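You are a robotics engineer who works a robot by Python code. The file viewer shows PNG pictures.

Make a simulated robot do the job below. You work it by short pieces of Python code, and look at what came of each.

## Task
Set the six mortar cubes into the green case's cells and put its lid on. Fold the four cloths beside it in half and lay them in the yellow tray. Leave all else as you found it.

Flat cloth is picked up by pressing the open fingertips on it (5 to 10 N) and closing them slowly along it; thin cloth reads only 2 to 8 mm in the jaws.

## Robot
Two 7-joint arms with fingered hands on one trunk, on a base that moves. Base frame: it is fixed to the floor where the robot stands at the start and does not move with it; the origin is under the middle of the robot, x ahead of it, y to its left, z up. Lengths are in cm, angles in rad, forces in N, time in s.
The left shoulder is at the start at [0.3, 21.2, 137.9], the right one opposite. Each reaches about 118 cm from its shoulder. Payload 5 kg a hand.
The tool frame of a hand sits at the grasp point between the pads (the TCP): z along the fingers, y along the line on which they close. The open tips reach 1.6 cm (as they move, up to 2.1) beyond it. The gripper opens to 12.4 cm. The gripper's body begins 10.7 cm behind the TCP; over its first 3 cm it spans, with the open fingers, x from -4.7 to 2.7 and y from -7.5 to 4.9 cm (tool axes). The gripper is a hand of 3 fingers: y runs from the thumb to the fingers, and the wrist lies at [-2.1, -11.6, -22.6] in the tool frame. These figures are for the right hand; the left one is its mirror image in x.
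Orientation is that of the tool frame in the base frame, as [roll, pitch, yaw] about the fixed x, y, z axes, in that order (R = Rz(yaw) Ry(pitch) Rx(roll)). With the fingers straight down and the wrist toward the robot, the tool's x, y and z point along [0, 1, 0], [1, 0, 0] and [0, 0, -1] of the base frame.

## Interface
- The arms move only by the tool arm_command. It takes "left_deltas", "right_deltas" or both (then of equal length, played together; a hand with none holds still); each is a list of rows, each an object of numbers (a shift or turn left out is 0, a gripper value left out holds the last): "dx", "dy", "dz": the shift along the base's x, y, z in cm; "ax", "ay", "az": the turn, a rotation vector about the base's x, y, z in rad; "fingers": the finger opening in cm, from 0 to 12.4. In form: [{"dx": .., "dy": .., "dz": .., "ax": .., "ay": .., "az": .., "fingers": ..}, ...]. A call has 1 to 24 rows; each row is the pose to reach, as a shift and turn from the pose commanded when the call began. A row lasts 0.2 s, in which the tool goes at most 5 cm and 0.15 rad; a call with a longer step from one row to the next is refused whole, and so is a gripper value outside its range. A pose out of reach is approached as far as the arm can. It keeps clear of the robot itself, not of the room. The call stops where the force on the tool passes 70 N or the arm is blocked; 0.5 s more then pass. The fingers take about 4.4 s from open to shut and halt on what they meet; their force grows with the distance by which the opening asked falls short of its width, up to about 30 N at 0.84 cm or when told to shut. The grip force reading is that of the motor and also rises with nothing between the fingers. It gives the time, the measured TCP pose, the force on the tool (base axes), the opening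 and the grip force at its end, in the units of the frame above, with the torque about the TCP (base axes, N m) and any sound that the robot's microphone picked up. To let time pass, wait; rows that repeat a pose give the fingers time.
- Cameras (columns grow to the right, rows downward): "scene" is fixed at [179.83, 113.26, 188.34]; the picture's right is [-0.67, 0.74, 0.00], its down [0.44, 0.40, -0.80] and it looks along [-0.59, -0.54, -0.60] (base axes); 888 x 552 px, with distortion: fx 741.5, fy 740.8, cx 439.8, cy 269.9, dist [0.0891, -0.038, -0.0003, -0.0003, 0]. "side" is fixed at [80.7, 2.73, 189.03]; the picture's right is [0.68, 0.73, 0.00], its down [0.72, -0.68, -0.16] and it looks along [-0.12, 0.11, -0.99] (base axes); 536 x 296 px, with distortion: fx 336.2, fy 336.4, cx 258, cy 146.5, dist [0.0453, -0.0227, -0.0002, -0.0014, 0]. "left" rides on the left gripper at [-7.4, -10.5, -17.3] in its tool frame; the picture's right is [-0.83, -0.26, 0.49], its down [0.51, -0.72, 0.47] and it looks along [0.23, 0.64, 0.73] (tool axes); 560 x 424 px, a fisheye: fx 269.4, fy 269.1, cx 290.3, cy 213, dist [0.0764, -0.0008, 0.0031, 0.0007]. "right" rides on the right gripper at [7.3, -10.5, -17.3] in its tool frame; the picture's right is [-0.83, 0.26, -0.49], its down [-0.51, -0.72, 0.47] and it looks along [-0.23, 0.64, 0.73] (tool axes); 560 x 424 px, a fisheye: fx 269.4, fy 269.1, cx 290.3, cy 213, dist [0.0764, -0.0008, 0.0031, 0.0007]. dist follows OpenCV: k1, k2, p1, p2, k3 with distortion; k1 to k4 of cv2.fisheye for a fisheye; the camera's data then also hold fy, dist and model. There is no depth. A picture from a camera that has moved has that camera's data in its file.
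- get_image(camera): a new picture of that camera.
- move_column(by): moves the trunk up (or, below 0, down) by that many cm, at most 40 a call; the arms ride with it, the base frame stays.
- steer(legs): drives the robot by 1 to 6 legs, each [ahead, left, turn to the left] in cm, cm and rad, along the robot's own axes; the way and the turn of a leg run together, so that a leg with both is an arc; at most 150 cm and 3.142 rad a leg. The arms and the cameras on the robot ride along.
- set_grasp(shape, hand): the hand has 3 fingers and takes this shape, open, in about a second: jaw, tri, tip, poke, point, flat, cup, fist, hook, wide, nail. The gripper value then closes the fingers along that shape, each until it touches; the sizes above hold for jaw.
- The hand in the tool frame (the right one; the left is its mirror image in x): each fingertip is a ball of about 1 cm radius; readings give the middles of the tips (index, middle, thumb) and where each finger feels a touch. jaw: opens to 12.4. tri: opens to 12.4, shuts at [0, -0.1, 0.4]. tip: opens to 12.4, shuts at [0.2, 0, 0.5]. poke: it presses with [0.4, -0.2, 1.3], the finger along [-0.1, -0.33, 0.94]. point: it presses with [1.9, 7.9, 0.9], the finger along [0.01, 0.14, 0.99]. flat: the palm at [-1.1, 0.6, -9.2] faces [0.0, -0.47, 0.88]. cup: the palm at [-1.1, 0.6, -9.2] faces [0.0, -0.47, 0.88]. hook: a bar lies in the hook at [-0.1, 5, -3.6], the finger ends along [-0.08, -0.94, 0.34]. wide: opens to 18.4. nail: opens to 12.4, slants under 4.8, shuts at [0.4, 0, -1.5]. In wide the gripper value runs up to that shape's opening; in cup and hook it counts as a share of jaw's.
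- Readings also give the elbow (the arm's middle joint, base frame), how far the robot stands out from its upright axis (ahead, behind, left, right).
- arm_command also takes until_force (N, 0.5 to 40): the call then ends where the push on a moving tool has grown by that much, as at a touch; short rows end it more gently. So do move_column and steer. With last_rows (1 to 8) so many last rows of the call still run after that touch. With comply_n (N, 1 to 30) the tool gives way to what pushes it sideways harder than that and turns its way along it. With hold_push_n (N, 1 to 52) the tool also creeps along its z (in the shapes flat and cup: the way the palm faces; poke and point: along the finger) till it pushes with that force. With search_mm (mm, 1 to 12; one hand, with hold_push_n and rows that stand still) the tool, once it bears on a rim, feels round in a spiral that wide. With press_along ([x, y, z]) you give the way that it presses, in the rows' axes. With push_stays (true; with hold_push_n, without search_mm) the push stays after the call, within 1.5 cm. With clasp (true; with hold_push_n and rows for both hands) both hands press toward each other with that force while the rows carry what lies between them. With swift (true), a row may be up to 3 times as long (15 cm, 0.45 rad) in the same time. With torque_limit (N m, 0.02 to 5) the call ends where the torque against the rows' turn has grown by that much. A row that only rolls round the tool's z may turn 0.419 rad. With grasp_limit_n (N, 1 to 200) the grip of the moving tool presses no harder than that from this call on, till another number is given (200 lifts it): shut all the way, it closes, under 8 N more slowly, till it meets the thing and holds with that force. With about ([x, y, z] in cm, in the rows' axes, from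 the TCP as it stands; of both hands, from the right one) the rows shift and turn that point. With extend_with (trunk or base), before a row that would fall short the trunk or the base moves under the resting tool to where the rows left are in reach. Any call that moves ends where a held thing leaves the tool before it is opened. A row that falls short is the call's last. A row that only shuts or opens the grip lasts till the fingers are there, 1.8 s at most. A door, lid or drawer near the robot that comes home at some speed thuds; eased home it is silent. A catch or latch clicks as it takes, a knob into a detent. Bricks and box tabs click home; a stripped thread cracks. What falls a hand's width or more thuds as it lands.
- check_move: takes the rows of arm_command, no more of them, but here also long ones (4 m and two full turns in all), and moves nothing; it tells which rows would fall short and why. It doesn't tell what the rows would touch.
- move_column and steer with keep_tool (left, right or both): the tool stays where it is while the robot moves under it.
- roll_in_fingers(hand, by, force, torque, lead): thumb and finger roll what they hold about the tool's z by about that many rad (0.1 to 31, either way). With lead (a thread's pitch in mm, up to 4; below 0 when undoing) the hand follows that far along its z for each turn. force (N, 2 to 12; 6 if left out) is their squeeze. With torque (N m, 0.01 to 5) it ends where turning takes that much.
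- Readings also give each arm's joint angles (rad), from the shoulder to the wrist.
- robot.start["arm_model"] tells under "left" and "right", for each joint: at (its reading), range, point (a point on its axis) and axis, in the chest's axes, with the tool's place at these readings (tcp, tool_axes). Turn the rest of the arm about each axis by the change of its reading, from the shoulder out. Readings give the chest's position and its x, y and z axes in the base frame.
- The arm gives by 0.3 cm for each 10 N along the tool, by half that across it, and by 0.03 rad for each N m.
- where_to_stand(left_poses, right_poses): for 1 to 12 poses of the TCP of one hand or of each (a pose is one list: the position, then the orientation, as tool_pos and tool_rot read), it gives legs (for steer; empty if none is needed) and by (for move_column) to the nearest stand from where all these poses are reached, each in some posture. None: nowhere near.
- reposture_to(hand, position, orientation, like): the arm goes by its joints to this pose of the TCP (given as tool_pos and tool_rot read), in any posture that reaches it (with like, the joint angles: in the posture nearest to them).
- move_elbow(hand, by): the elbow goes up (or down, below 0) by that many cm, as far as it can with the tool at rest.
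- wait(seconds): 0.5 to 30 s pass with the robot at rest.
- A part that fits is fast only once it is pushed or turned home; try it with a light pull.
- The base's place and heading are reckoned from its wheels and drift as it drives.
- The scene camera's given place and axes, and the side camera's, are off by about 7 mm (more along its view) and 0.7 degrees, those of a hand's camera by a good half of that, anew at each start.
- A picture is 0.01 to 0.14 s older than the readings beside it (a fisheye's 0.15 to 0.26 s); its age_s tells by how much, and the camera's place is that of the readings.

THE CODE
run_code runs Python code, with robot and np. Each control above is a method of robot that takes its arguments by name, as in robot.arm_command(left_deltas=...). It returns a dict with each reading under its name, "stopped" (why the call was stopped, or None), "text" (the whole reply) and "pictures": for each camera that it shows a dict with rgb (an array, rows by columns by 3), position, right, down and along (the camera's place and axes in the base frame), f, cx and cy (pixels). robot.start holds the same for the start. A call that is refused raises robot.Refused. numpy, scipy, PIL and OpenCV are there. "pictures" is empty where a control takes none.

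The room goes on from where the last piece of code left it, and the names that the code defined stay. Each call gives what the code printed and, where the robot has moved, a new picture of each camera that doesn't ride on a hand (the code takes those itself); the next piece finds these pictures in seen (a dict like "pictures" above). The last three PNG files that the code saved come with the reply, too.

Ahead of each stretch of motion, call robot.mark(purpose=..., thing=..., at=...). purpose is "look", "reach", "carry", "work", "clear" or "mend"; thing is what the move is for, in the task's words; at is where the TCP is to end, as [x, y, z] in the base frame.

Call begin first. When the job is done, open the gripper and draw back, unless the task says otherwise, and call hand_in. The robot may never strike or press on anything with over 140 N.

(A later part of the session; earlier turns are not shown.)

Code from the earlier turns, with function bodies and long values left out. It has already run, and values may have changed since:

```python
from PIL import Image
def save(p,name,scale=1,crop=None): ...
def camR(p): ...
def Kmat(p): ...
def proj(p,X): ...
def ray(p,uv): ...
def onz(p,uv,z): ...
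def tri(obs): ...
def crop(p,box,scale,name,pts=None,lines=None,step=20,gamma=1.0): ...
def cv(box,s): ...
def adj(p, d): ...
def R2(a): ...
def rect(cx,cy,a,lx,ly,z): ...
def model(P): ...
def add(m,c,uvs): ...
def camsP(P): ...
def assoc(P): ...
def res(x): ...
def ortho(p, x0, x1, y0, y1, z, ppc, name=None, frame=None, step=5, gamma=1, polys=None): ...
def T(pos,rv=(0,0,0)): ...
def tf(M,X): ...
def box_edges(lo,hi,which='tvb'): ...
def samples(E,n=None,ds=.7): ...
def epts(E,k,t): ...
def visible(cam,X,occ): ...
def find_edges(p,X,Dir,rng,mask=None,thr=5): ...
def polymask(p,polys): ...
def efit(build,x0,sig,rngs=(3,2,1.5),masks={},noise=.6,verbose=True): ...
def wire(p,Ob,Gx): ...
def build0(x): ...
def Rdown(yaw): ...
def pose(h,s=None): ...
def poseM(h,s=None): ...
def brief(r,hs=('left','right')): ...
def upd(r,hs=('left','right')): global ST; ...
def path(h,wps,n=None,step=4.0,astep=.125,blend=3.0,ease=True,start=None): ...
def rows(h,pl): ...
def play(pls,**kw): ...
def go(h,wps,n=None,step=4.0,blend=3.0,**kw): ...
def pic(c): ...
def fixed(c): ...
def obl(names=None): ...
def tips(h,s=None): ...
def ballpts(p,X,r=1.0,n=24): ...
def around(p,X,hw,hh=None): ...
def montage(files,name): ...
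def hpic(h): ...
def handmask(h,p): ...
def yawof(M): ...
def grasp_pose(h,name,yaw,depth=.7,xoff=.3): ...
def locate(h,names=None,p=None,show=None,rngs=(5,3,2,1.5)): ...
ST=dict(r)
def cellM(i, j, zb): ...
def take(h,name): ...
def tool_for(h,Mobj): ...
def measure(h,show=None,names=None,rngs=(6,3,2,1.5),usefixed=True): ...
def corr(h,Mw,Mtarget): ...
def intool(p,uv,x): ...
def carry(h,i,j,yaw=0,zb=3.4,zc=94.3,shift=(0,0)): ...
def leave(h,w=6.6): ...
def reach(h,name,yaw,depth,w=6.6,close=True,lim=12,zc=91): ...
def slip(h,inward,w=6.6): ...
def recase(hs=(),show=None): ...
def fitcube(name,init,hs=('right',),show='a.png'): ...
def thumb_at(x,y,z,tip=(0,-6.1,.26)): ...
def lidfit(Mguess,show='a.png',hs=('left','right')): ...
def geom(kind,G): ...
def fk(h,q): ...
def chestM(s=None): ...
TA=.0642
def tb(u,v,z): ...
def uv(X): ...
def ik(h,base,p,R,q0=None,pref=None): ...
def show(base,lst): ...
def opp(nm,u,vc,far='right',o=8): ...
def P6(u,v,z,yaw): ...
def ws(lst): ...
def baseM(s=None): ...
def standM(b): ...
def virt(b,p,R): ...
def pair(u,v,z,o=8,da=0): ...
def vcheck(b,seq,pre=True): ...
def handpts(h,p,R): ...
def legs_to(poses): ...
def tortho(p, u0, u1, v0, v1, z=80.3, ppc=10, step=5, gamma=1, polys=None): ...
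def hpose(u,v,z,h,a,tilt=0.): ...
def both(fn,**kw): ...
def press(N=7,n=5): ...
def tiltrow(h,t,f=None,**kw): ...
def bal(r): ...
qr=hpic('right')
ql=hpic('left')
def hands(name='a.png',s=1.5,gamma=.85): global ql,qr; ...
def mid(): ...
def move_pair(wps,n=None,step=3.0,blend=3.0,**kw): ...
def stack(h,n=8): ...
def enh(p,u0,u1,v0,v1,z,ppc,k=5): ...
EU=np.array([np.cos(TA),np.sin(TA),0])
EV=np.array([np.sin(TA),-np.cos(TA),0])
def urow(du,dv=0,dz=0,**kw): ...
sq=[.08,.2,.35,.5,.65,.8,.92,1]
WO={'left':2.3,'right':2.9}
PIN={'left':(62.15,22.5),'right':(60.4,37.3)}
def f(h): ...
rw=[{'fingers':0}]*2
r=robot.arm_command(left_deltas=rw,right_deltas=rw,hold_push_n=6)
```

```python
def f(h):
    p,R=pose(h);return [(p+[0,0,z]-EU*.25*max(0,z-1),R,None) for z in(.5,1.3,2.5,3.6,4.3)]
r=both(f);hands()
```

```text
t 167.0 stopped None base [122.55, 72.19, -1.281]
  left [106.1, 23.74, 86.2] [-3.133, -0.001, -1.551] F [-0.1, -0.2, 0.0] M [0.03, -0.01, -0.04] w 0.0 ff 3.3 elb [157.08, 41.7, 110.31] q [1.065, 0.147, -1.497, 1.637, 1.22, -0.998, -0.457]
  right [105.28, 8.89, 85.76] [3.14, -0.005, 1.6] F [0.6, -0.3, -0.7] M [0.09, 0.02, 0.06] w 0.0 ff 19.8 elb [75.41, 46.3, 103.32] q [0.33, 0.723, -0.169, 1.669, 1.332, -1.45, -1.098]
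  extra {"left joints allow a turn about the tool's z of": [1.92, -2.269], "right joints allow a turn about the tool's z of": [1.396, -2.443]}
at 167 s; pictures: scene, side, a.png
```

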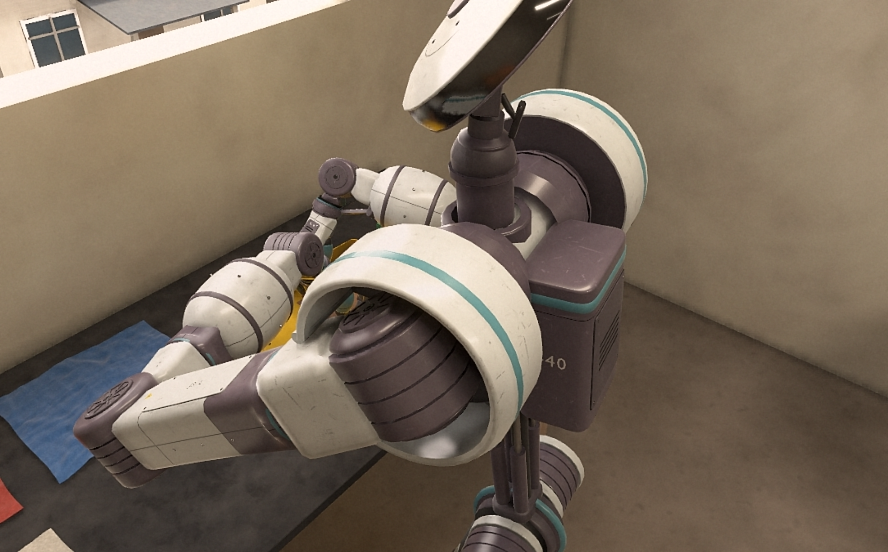

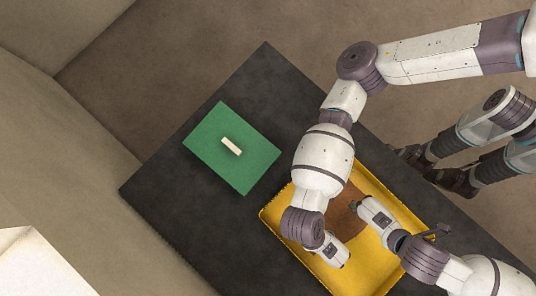

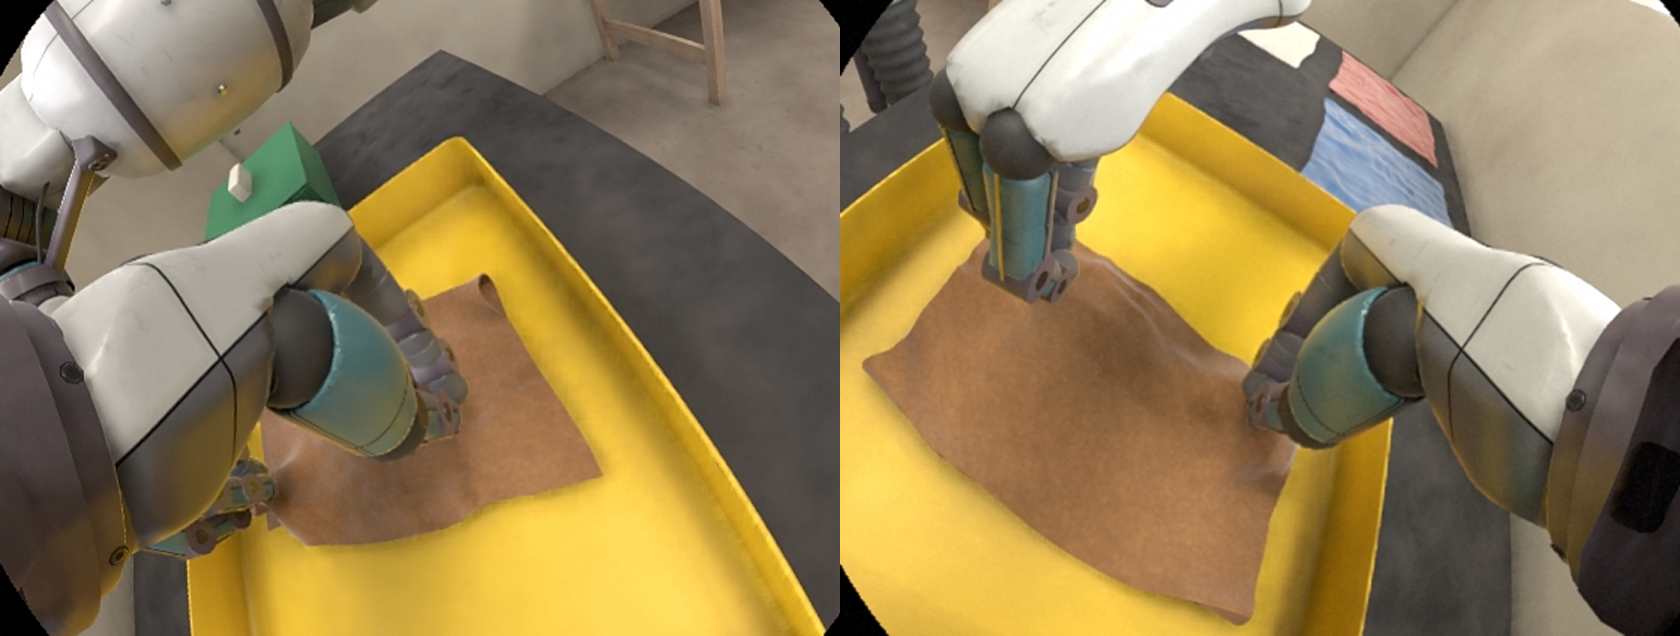

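```python
Image.fromarray(np.hstack([tortho(p,42,72,12,47,z=80.7,ppc=17) for i,p in enumerate((qr,ql,fixed('side')))])).save('c.png')
crop(ql,(130,260,300,400),5,'t1.png',gamma=.7);crop(qr,(170,200,340,340),5,'t2.png',gamma=.7);montage(['t1.png','t2.png'],'b.png')
```

```text
at 168 s; pictures: c.png, b.png
```

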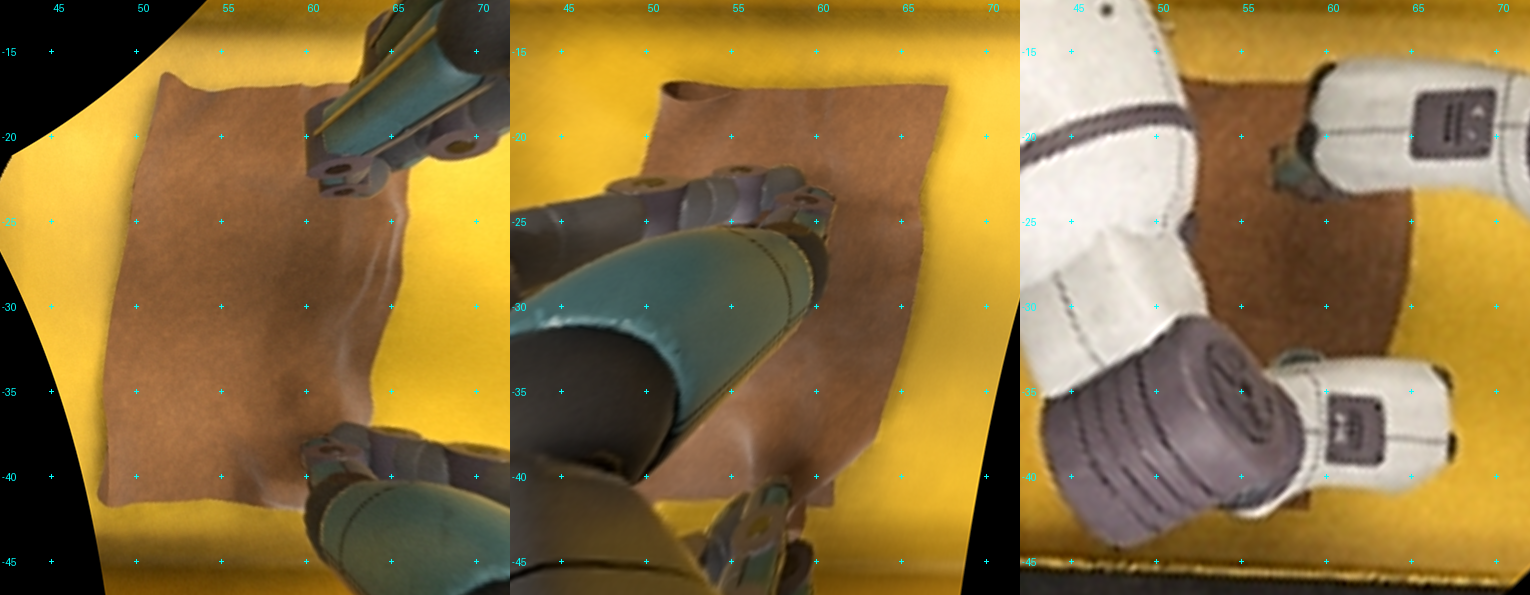

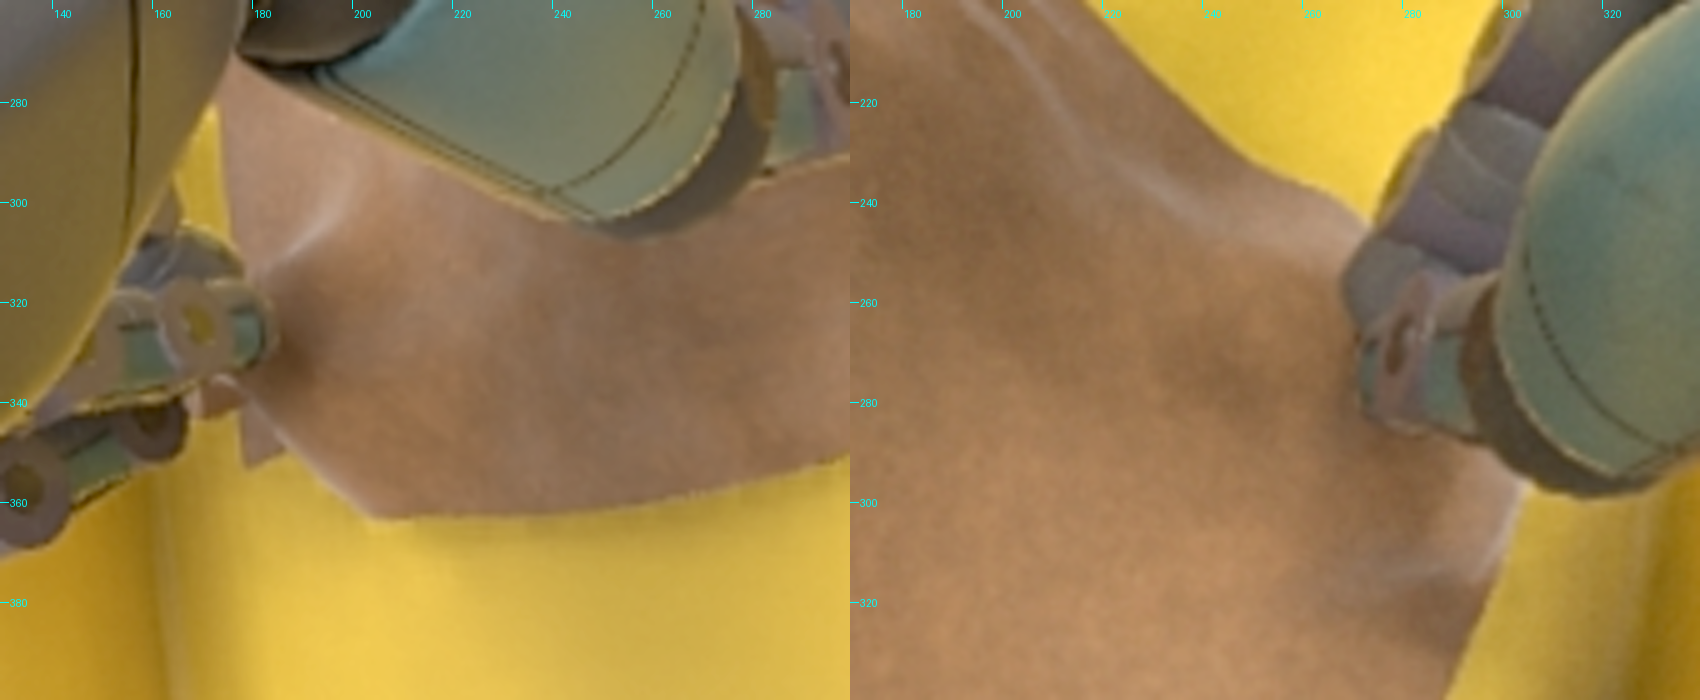

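```python
p,R=hpose(63.15,22.3,82.4,'left',-.1,-.03)
play({'left':path('left',[(p+[0,0,2],R,3.3),(p,R,3.3)],n=7)})
def press1(h,N,n=4,t=0):
    r=robot.arm_command(**{h+'_deltas':[tiltrow(h,t)]*n},hold_push_n=N);upd(r,(h,));bal(r);return r
r=press1('left',8)
ql=hpic('left');qr=hpic('right')
Image.fromarray(np.hstack([tortho(p,52,72,12,32,z=80.7,ppc=25,polys=[uv(tips('left'))[:,:2]*[1,-1]]) for p in(qr,ql)])).save('c.png')
```

```text
t 170.3 stopped None base [122.55, 72.19, -1.281]
  left [107.8, 23.99, 82.41] [3.112, -0.003, -1.605] F [-0.1, 0.0, 0.1] M [-0.01, -0.02, -0.01] w 3.2 ff 0.0 elb [158.22, 43.6, 108.6] q [1.016, 0.178, -1.499, 1.592, 1.283, -0.949, -0.621]
  extra {"left joints allow a turn about the tool's z of": [2.269, -2.793]}
t 171.6 stopped None base [122.55, 72.19, -1.281]
  left [107.75, 23.94, 82.2] [3.117, -0.003, -1.606] F [0.1, -0.5, 8.4] M [0.01, -0.31, -0.03] w 3.3 ff 0.0 elb [157.99, 43.5, 108.49] q [1.016, 0.175, -1.501, 1.587, 1.279, -0.951, -0.621]
  extra {'left_mean force': [0.16, -0.25, 6.8], 'left_touch': [None, None, [-0.49, -3.18, 1.55]], 'right_mean force': [0.4, -0.23, -0.41], "left joints allow a turn about the tool's z of": [2.269, -2.793]}
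left tips [[-0.94, 2.61, 0.46], [1.52, 2.6, 0.55], [-0.05, -2.71, 0.44]] F [ 0.52  0.09 -8.4 ] M [ 0.31 -0.02  0.03] centre of push y -3.7
right tips [[1.12, 0.66, 0.47], [-1.48, 0.44, 0.4], [-0.09, -0.7, 0.37]] F [-0.11  0.3   0.4 ] M [-0.    0.03 -0.02] centre of push y 0.2
at 172 s; pictures: scene, side, c.png
```

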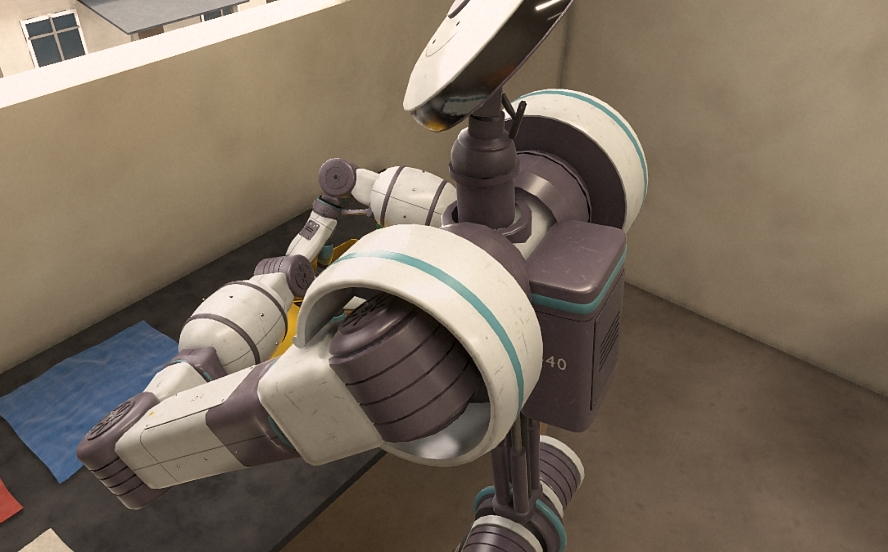

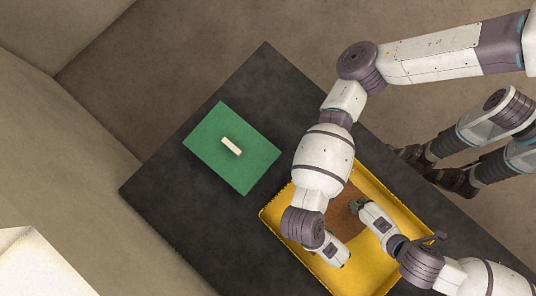

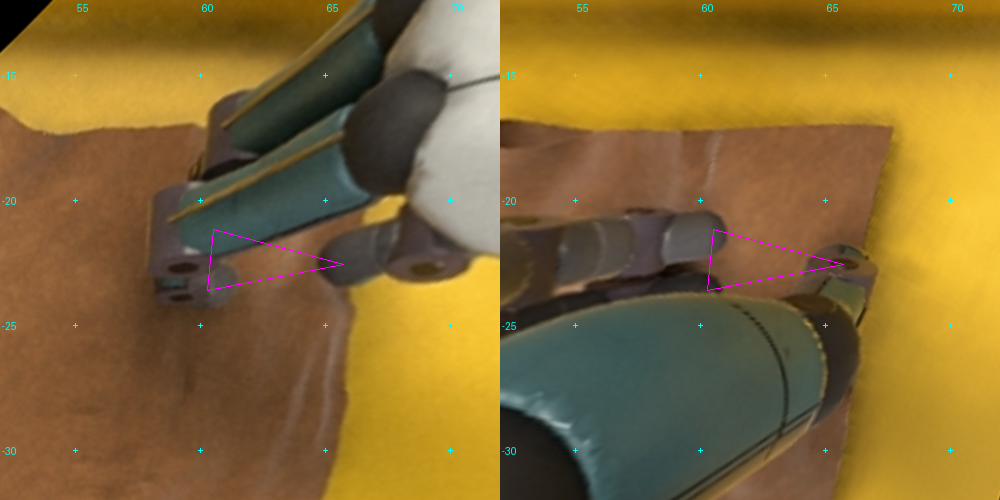

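```python
p,R=hpose(62.5,22.3,82.3,'left',-.1,-.012);p0,R0=pose('left')
play({'left':[(p0+[0,0,.9],R0,None),(p+[0,0,.7],R,2.8),(p+[0,0,.3],R,2.8),(p+[0,0,.2],R,2.8)]})
r=press1('left',8)
```

```text
t 174.2 stopped None base [122.55, 72.19, -1.281]
  left [107.19, 24.07, 82.21] [3.122, 0.003, -1.604] F [0.1, -0.3, 1.1] M [-0.02, -0.04, -0.02] w 2.98 ff 0.1 elb [157.41, 43.41, 108.5] q [1.016, 0.162, -1.501, 1.58, 1.276, -0.958, -0.611]
  extra {'left_touch': [None, None, [-0.47, -2.91, 1.58]], "left joints allow a turn about the tool's z of": [2.094, -2.618]}
t 175.5 stopped None base [122.55, 72.19, -1.281]
  left [107.17, 24.05, 82.23] [3.122, 0.003, -1.606] F [0.9, -0.4, 10.0] M [-0.01, -0.28, -0.03] w 2.59 ff 0.1 elb [157.41, 43.3, 108.5] q [1.016, 0.161, -1.501, 1.578, 1.276, -0.96, -0.611]
  extra {'left_mean force': [0.91, -0.09, 7.65], 'left_touch': [None, None, [-0.47, -2.86, 1.74]], 'right_mean force': [0.3, 0.22, -0.19], "left joints allow a turn about the tool's z of": [2.094, -2.793]}
left tips [[-0.8, 2.25, 0.52], [1.53, 2.37, 0.53], [0.01, -2.55, 0.43]] F [  0.34  -0.72 -10.02] M [ 0.28 -0.    0.03] centre of push y -2.8
right tips [[1.12, 0.66, 0.47], [-1.48, 0.44, 0.4], [-0.09, -0.7, 0.37]] F [0.29 0.31 0.2 ] M [ 0.02 -0.04  0.01] centre of push y -4.2
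at 176 s; pictures: scene, side
```

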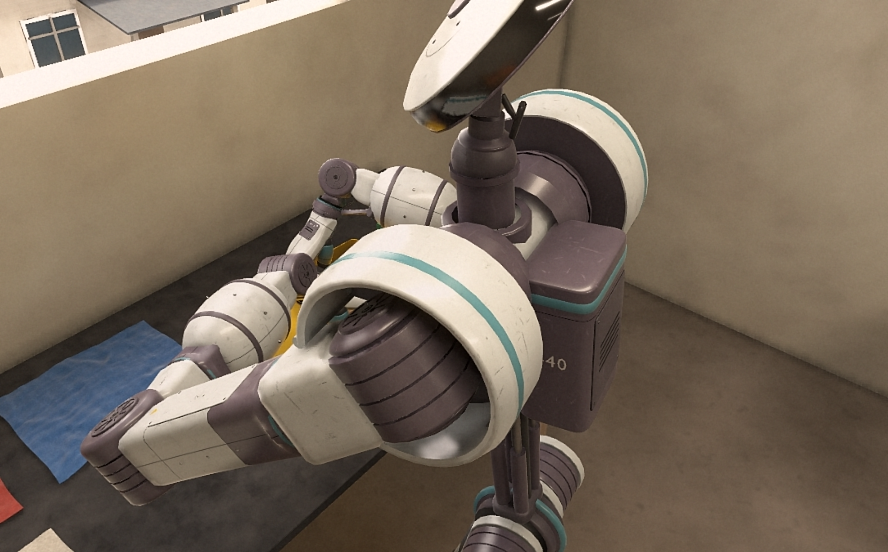

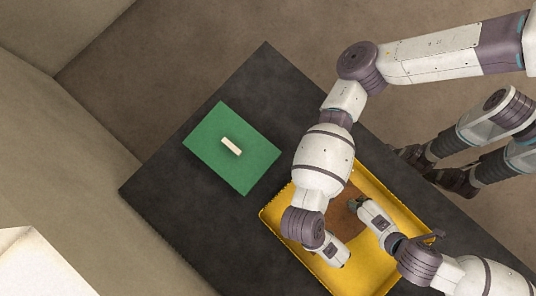

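```python
r=press1('left',8,3,.013)
r=robot.arm_command(left_deltas=[{'fingers':0}]*2,hold_push_n=8);upd(r,('left',));bal(r)
p,R=pose('left');r=play({'left':[(p+[0,0,z]-EU*.25*max(0,z-1),R,None) for z in(.5,1.3,2.5,3.6,4.3)]});bal(r)
hands()
```

```text
t 176.6 stopped None base [122.55, 72.19, -1.281]
  left [107.13, 24.05, 82.19] [3.136, 0.0, -1.607] F [0.7, 0.4, 5.8] M [0.01, 0.16, 0.02] w 2.96 ff 0.0 elb [157.2, 43.11, 108.59] q [1.021, 0.155, -1.506, 1.578, 1.265, -0.967, -0.602]
  extra {'left_mean force': [0.36, 0.15, 6.4], 'right_mean force': [0.19, 0.22, -0.22], "left joints allow a turn about the tool's z of": [2.094, -2.618]}
left tips [[-0.86, 2.37, 0.56], [1.53, 2.37, 0.53], [-0.02, -2.61, 0.32]] F [-0.43 -0.65 -5.8 ] M [-0.16 -0.   -0.02] centre of push y 2.8
right tips [[1.12, 0.66, 0.47], [-1.48, 0.44, 0.4], [-0.09, -0.7, 0.37]] F [0.1 0.1 0.2] M [-0.01 -0.01 -0.  ] centre of push y 1.9
t 178.7 stopped None base [122.56, 72.19, -1.281]
  left [107.09, 24.03, 82.22] [3.138, 0.0, -1.607] F [0.3, -0.2, 7.1] M [-0.01, -0.01, 0.02] w 0.0 ff 19.9 elb [157.1, 43.09, 108.61] q [1.021, 0.155, -1.506, 1.578, 1.262, -0.969, -0.599]
  extra {'left_mean force': [0.15, 0.34, 7.75], 'left_touch': [None, None, [-0.46, -1.77, 1.69]], 'right_mean force': [0.15, 0.26, -0.25], "left joints allow a turn about the tool's z of": [2.094, -2.618]}
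left tips [[-0.99, 0.45, 0.61], [1.5, 0.29, 0.41], [-0.04, -1.19, 0.41]] F [ 0.19 -0.28 -7.1 ] M [ 0.01  0.01 -0.02] centre of push y -0.1
right tips [[1.12, 0.66, 0.47], [-1.48, 0.44, 0.4], [-0.09, -0.7, 0.37]] F [0.29 0.21 0.1 ] M [ 0.02 -0.03  0.01] centre of push y -4.2
t 180.3 stopped None base [122.55, 72.19, -1.281]
  left [106.36, 24.08, 86.21] [3.138, 0.0, -1.607] F [0.0, -0.1, 0.3] M [0.0, -0.04, -0.02] w 0.0 ff 19.7 elb [157.22, 42.0, 109.99] q [1.056, 0.15, -1.484, 1.63, 1.265, -1.012, -0.539]
  extra {"left joints allow a turn about the tool's z of": [1.92, -2.269]}
left tips [[-0.99, 0.5, 0.54], [1.62, 0.26, 0.37], [0.16, -1.11, 0.5]] F [ 0.1 -0.  -0.3] M [ 0.04 -0.    0.02] centre of push y -8.0
right tips [[1.12, 0.66, 0.47], [-1.48, 0.44, 0.4], [-0.09, -0.7, 0.37]] F [0.18 0.5  0.5 ] M [ 0.02 -0.01  0.  ] centre of push y -4.1
at 181 s; pictures: scene, side, a.png
```

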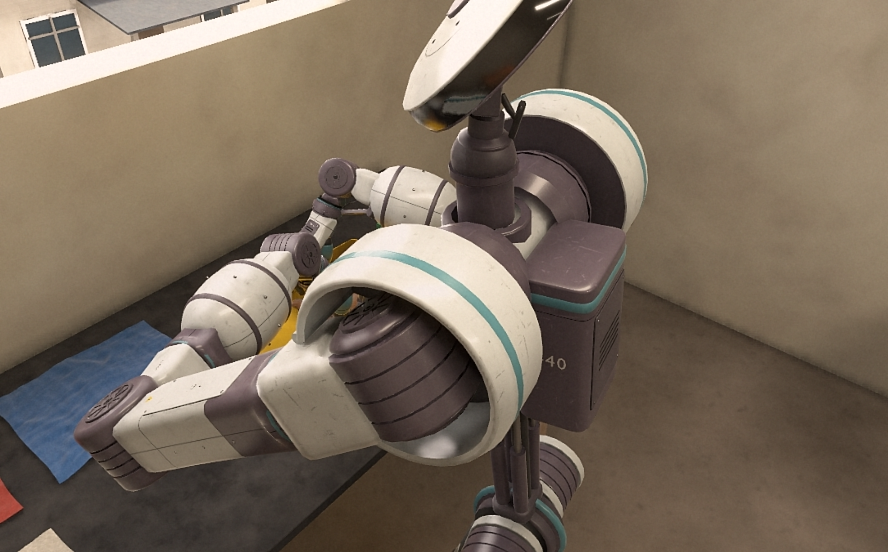

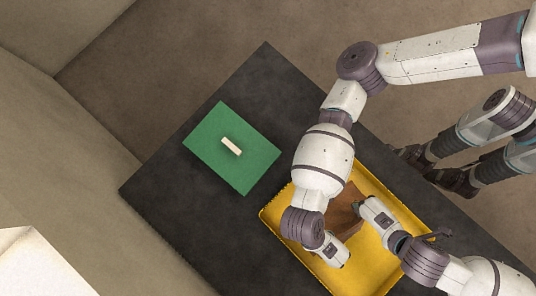

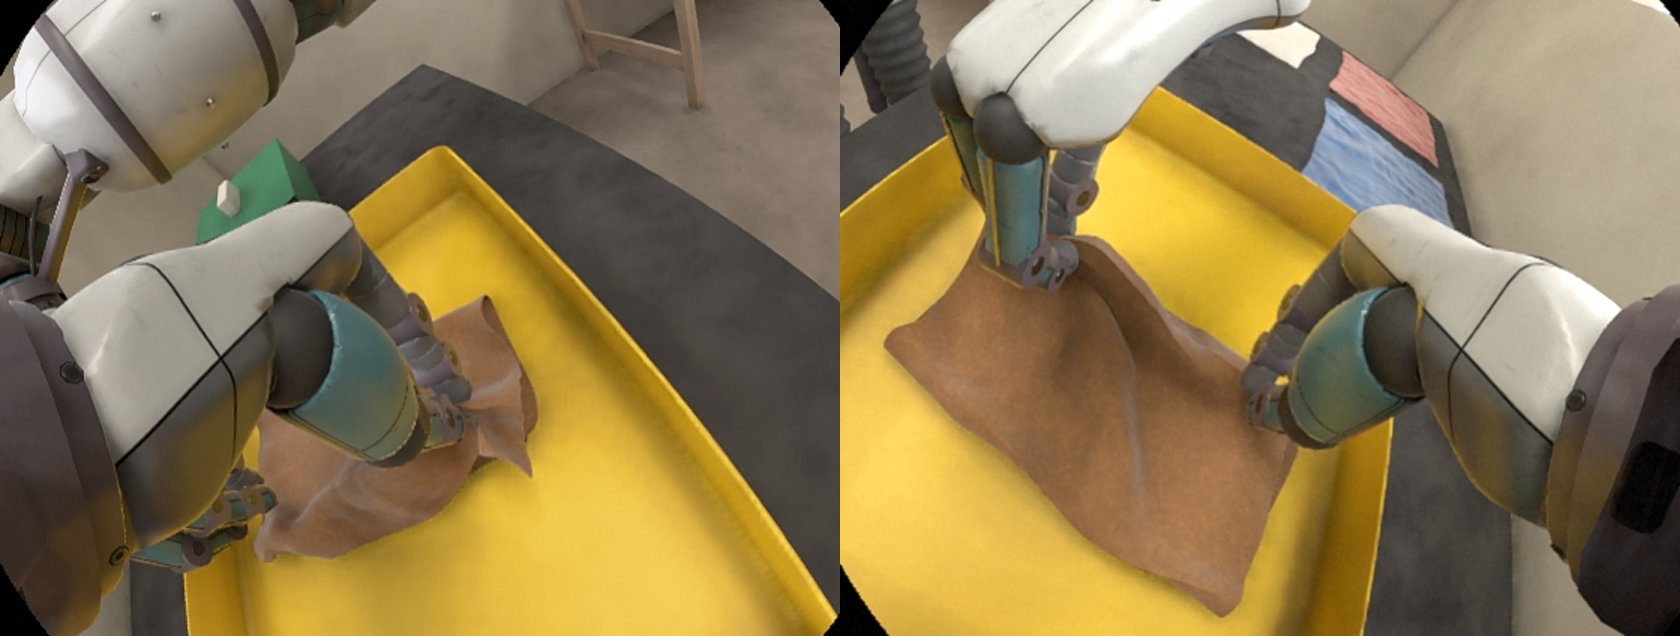

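```python
crop(ql,(250,180,400,340),5.5,'t1.png',gamma=.7);crop(ql,(150,270,330,390),4.6,'t2.png',gamma=.7);montage(['t1.png','t2.png'],'b.png')
Image.fromarray(np.hstack([tortho(p,42,72,12,47,z=80.7,ppc=17) for i,p in enumerate((qr,ql,fixed('side')))])).save('c.png')
```

```text
at 181 s; pictures: b.png, c.png
```

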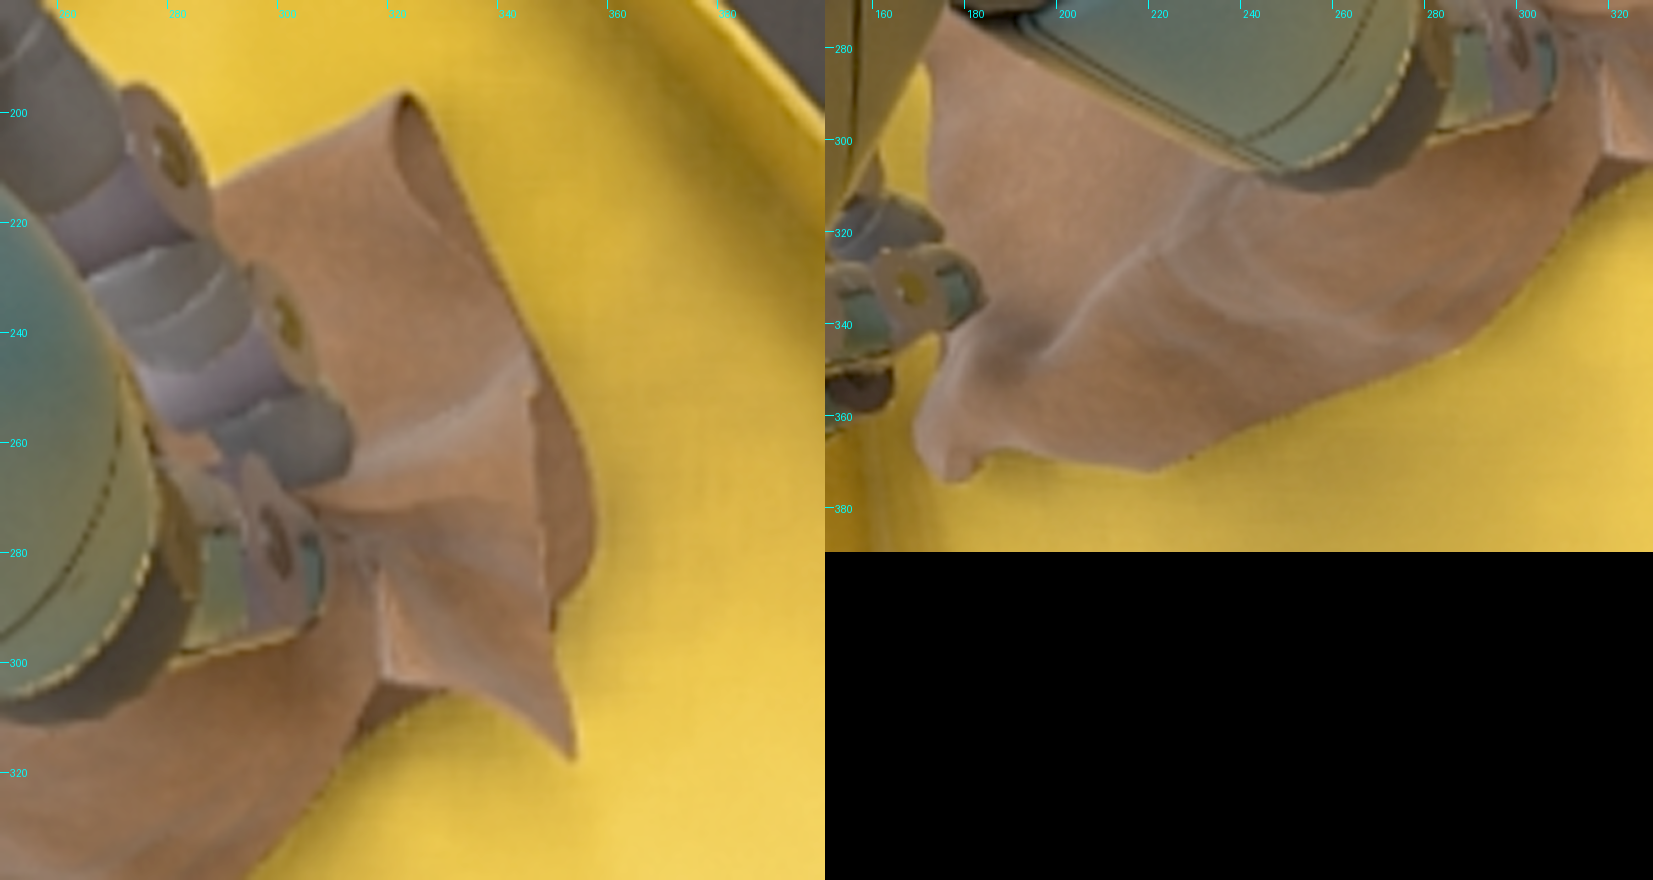

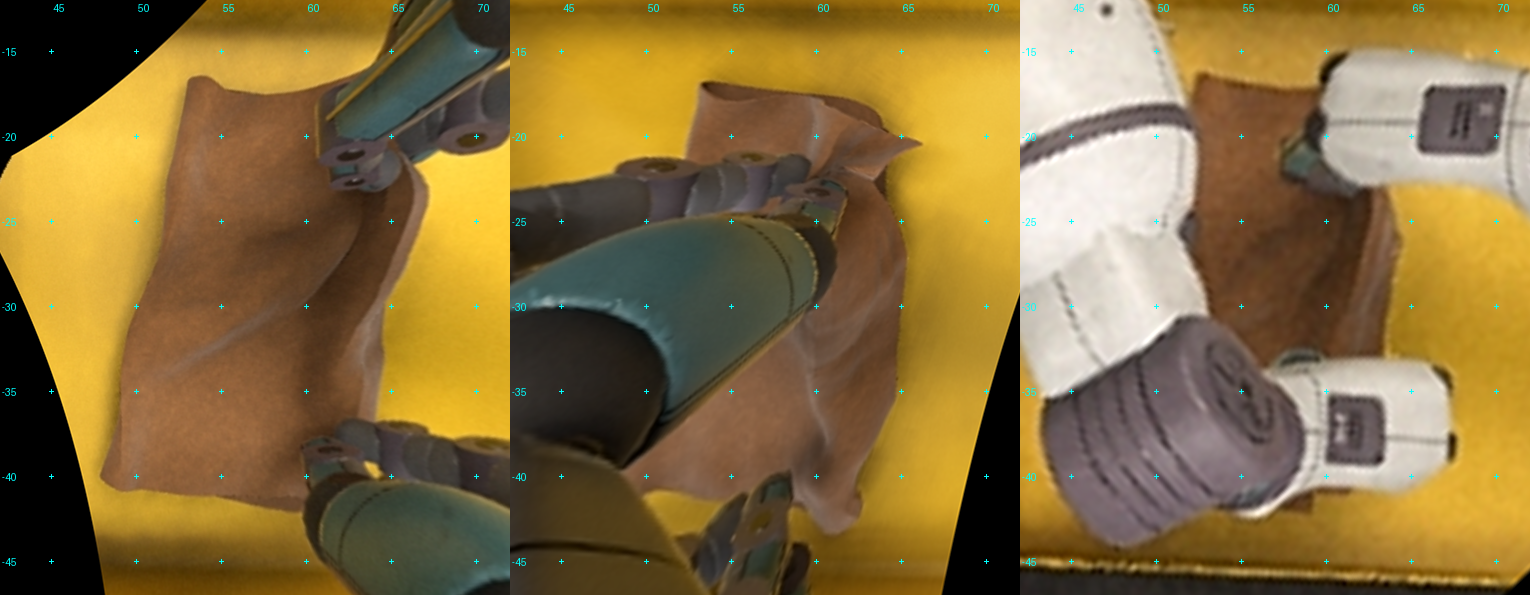

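```python
print(ST['right_finger_force'])
p,R=pose('left');pr_,Rr=pose('right')
play({'left':[(p+EU*1.0+[0,0,-1.2],R,None),(p+EU*1.6+[0,0,-2.6],R,None),(p+EU*1.6+[0,0,-3.2],R,None),(p+EU*1.6+[0,0,-3.2],R,1.8),(p+EU*1.6+[0,0,-3.1],R,3.0),(p+EU*1.6+[0,0,-2],R,3.5)],
      'right':[(pr_,Rr,f) for f in(None,None,None,1.8,3.0,3.5)]})
def f(h):
    p0,R0=pose(h);p,R=hpose(*{'left':(54.5,22),'right':(52,36.5)}[h],90,h,-.12,-.005);return path(h,[(np.r_[p0[:2],88.5],R0,4),(p,R,4)],n=6,blend=1.5)
both(f);hands()
Image.fromarray(np.hstack([tortho(p,42,72,12,47,z=80.7,ppc=17) for i,p in enumerate((qr,ql,fixed('side')))])).save('c.png')
```

```text
3.3
t 183.0 stopped None base [122.55, 72.19, -1.281]
  left [107.94, 24.14, 84.19] [3.138, 0.0, -1.607] F [0.1, -0.3, -0.1] M [0.03, 0.03, -0.04] w 3.39 ff 0.0 elb [158.19, 43.11, 109.18] q [1.033, 0.176, -1.485, 1.621, 1.267, -0.997, -0.579]
  right [105.26, 8.87, 85.74] [3.14, -0.005, 1.6] F [0.6, 0.0, -0.6] M [0.02, 0.03, 0.02] w 3.14 ff 0.0 elb [75.41, 46.3, 103.32] q [0.33, 0.723, -0.169, 1.667, 1.332, -1.45, -1.098]
  extra {"left joints allow a turn about the tool's z of": [2.094, -2.618], "right joints allow a turn about the tool's z of": [1.571, -2.443]}
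t 184.8 stopped None base [122.55, 72.19, -1.281]
  left [99.23, 23.77, 90.03] [3.138, 0.002, -1.63] F [0.1, -0.2, 0.2] M [0.01, 0.01, -0.02] w 3.98 ff 0.1 elb [151.09, 39.1, 111.41] q [1.091, 0.01, -1.475, 1.569, 1.258, -1.054, -0.48]
  right [97.63, 9.15, 90.05] [3.138, 0.0, 1.51] F [0.7, 0.0, -0.5] M [0.01, 0.05, 0.02] w 3.86 ff 0.0 elb [70.49, 48.79, 106.2] q [0.234, 0.827, -0.024, 1.719, 1.417, -1.454, -1.065]
  extra {"left joints allow a turn about the tool's z of": [1.745, -2.269], "right joints allow a turn about the tool's z of": [1.222, -2.443]}
at 185 s; pictures: scene, side, a.png, c.png
```

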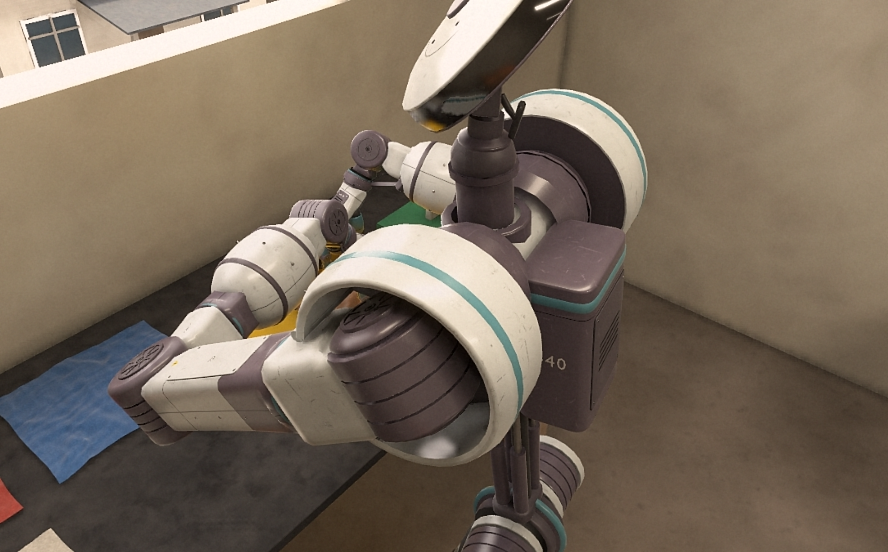

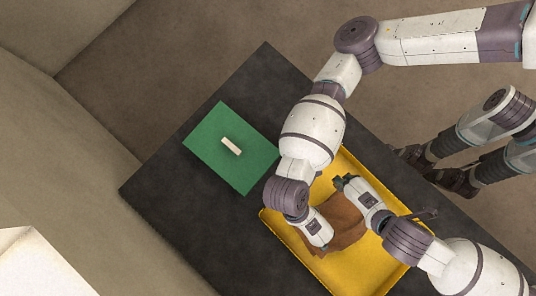

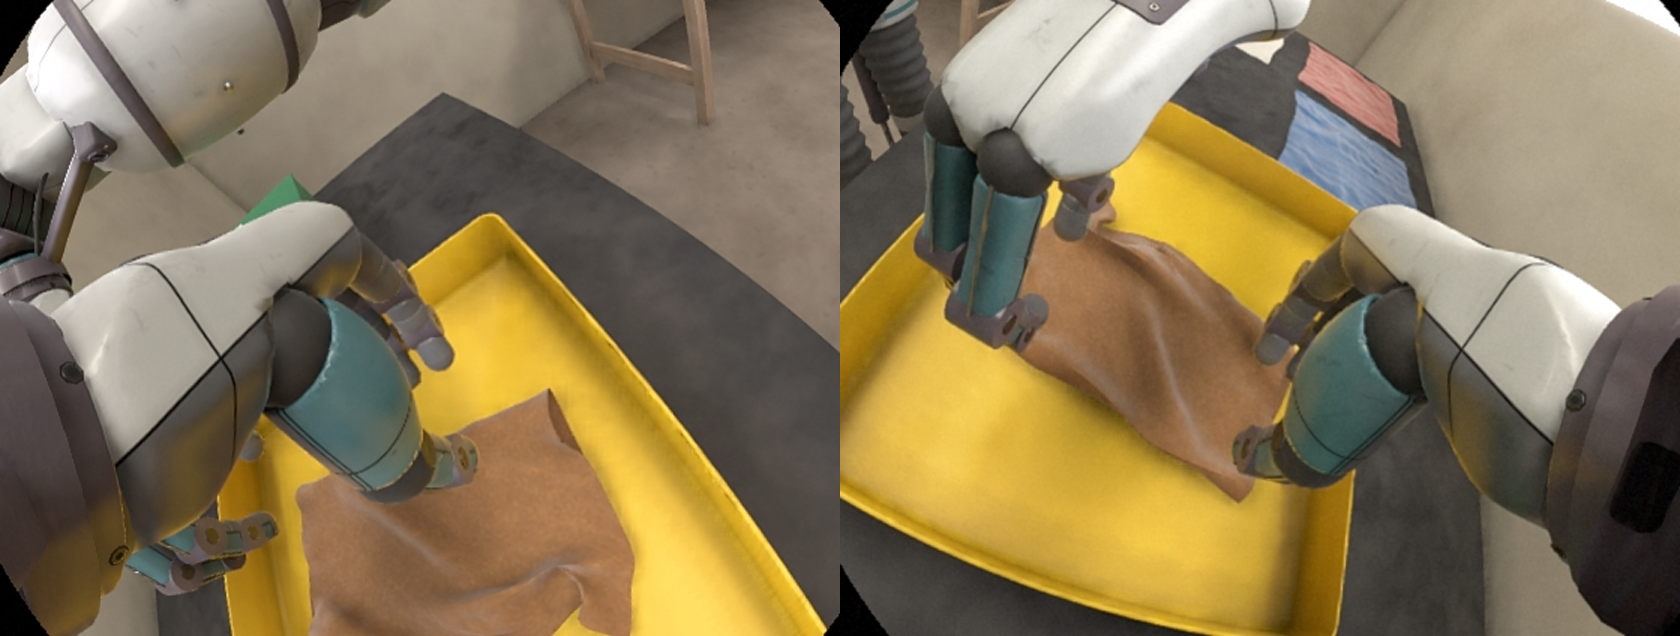

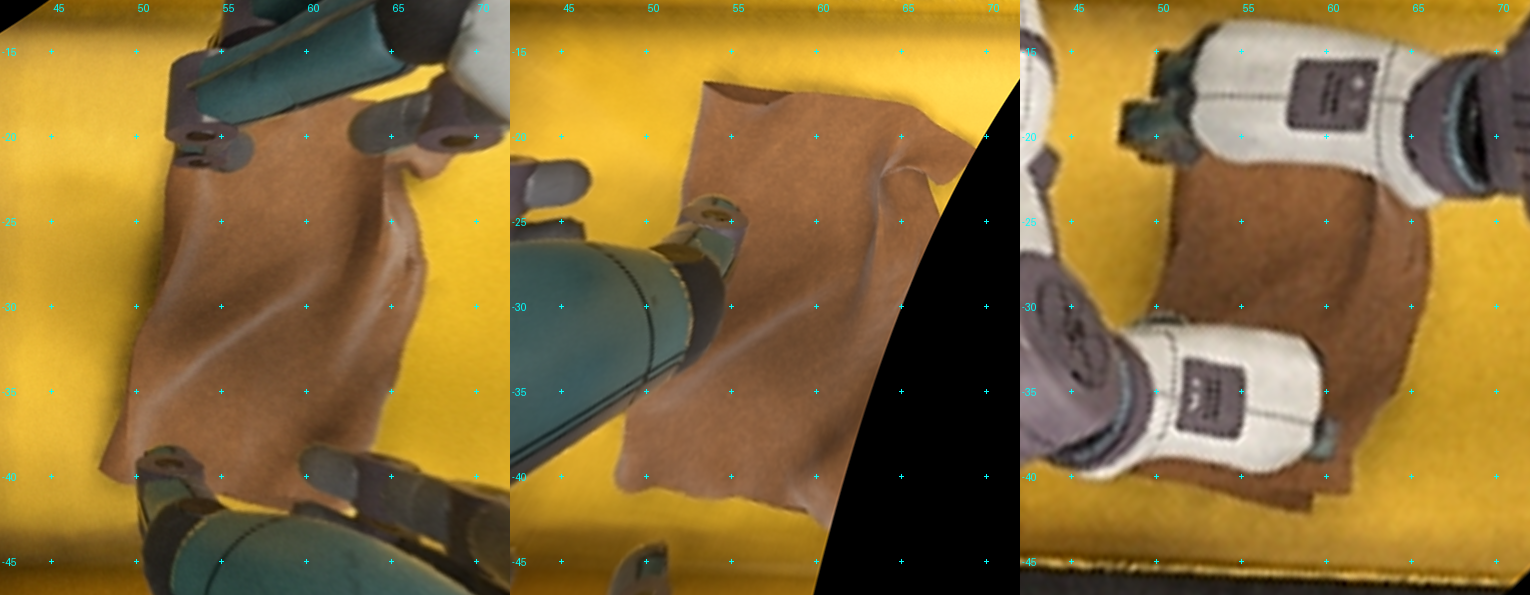

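```python
import inspect
hands()
sc=fixed('scene');sd=fixed('side')
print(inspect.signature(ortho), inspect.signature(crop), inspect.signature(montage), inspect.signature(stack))
o1=tortho(ql,38,84,8,50,z=81,ppc=18);o2=tortho(qr,38,84,8,50,z=81,ppc=18)
print(type(o1))
import PIL.Image as I
def sv(o,n):
    (o if hasattr(o,'save') else I.fromarray(o)).save(n)
sv(o1,'t1.png');sv(o2,'t2.png');montage(['t1.png','t2.png'],'b.png')
crop(sc,(0,0,888,552),1.6,'c.png',step=0)
print(ST['text'])
```

```text
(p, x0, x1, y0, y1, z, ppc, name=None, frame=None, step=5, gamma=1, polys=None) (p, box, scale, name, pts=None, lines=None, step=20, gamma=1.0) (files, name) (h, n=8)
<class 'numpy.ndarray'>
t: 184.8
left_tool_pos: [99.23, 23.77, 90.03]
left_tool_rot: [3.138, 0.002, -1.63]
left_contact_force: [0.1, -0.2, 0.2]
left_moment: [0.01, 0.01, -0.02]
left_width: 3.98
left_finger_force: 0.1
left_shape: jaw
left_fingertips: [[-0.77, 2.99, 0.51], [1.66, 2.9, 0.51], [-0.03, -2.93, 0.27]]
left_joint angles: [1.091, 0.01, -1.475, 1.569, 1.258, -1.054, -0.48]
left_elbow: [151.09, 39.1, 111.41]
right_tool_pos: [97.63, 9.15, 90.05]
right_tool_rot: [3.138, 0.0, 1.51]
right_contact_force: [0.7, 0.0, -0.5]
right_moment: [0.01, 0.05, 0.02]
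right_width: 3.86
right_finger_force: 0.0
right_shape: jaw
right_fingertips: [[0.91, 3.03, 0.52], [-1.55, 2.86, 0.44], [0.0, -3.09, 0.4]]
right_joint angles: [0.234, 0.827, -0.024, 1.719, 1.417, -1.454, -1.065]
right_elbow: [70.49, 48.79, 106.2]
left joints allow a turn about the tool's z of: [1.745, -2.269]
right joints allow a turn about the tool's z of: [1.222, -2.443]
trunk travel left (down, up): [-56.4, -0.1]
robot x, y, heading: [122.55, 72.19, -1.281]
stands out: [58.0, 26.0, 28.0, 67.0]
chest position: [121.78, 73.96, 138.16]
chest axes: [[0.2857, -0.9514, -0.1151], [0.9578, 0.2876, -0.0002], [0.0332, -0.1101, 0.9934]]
at 185 s; pictures: a.png, b.png, c.png
```

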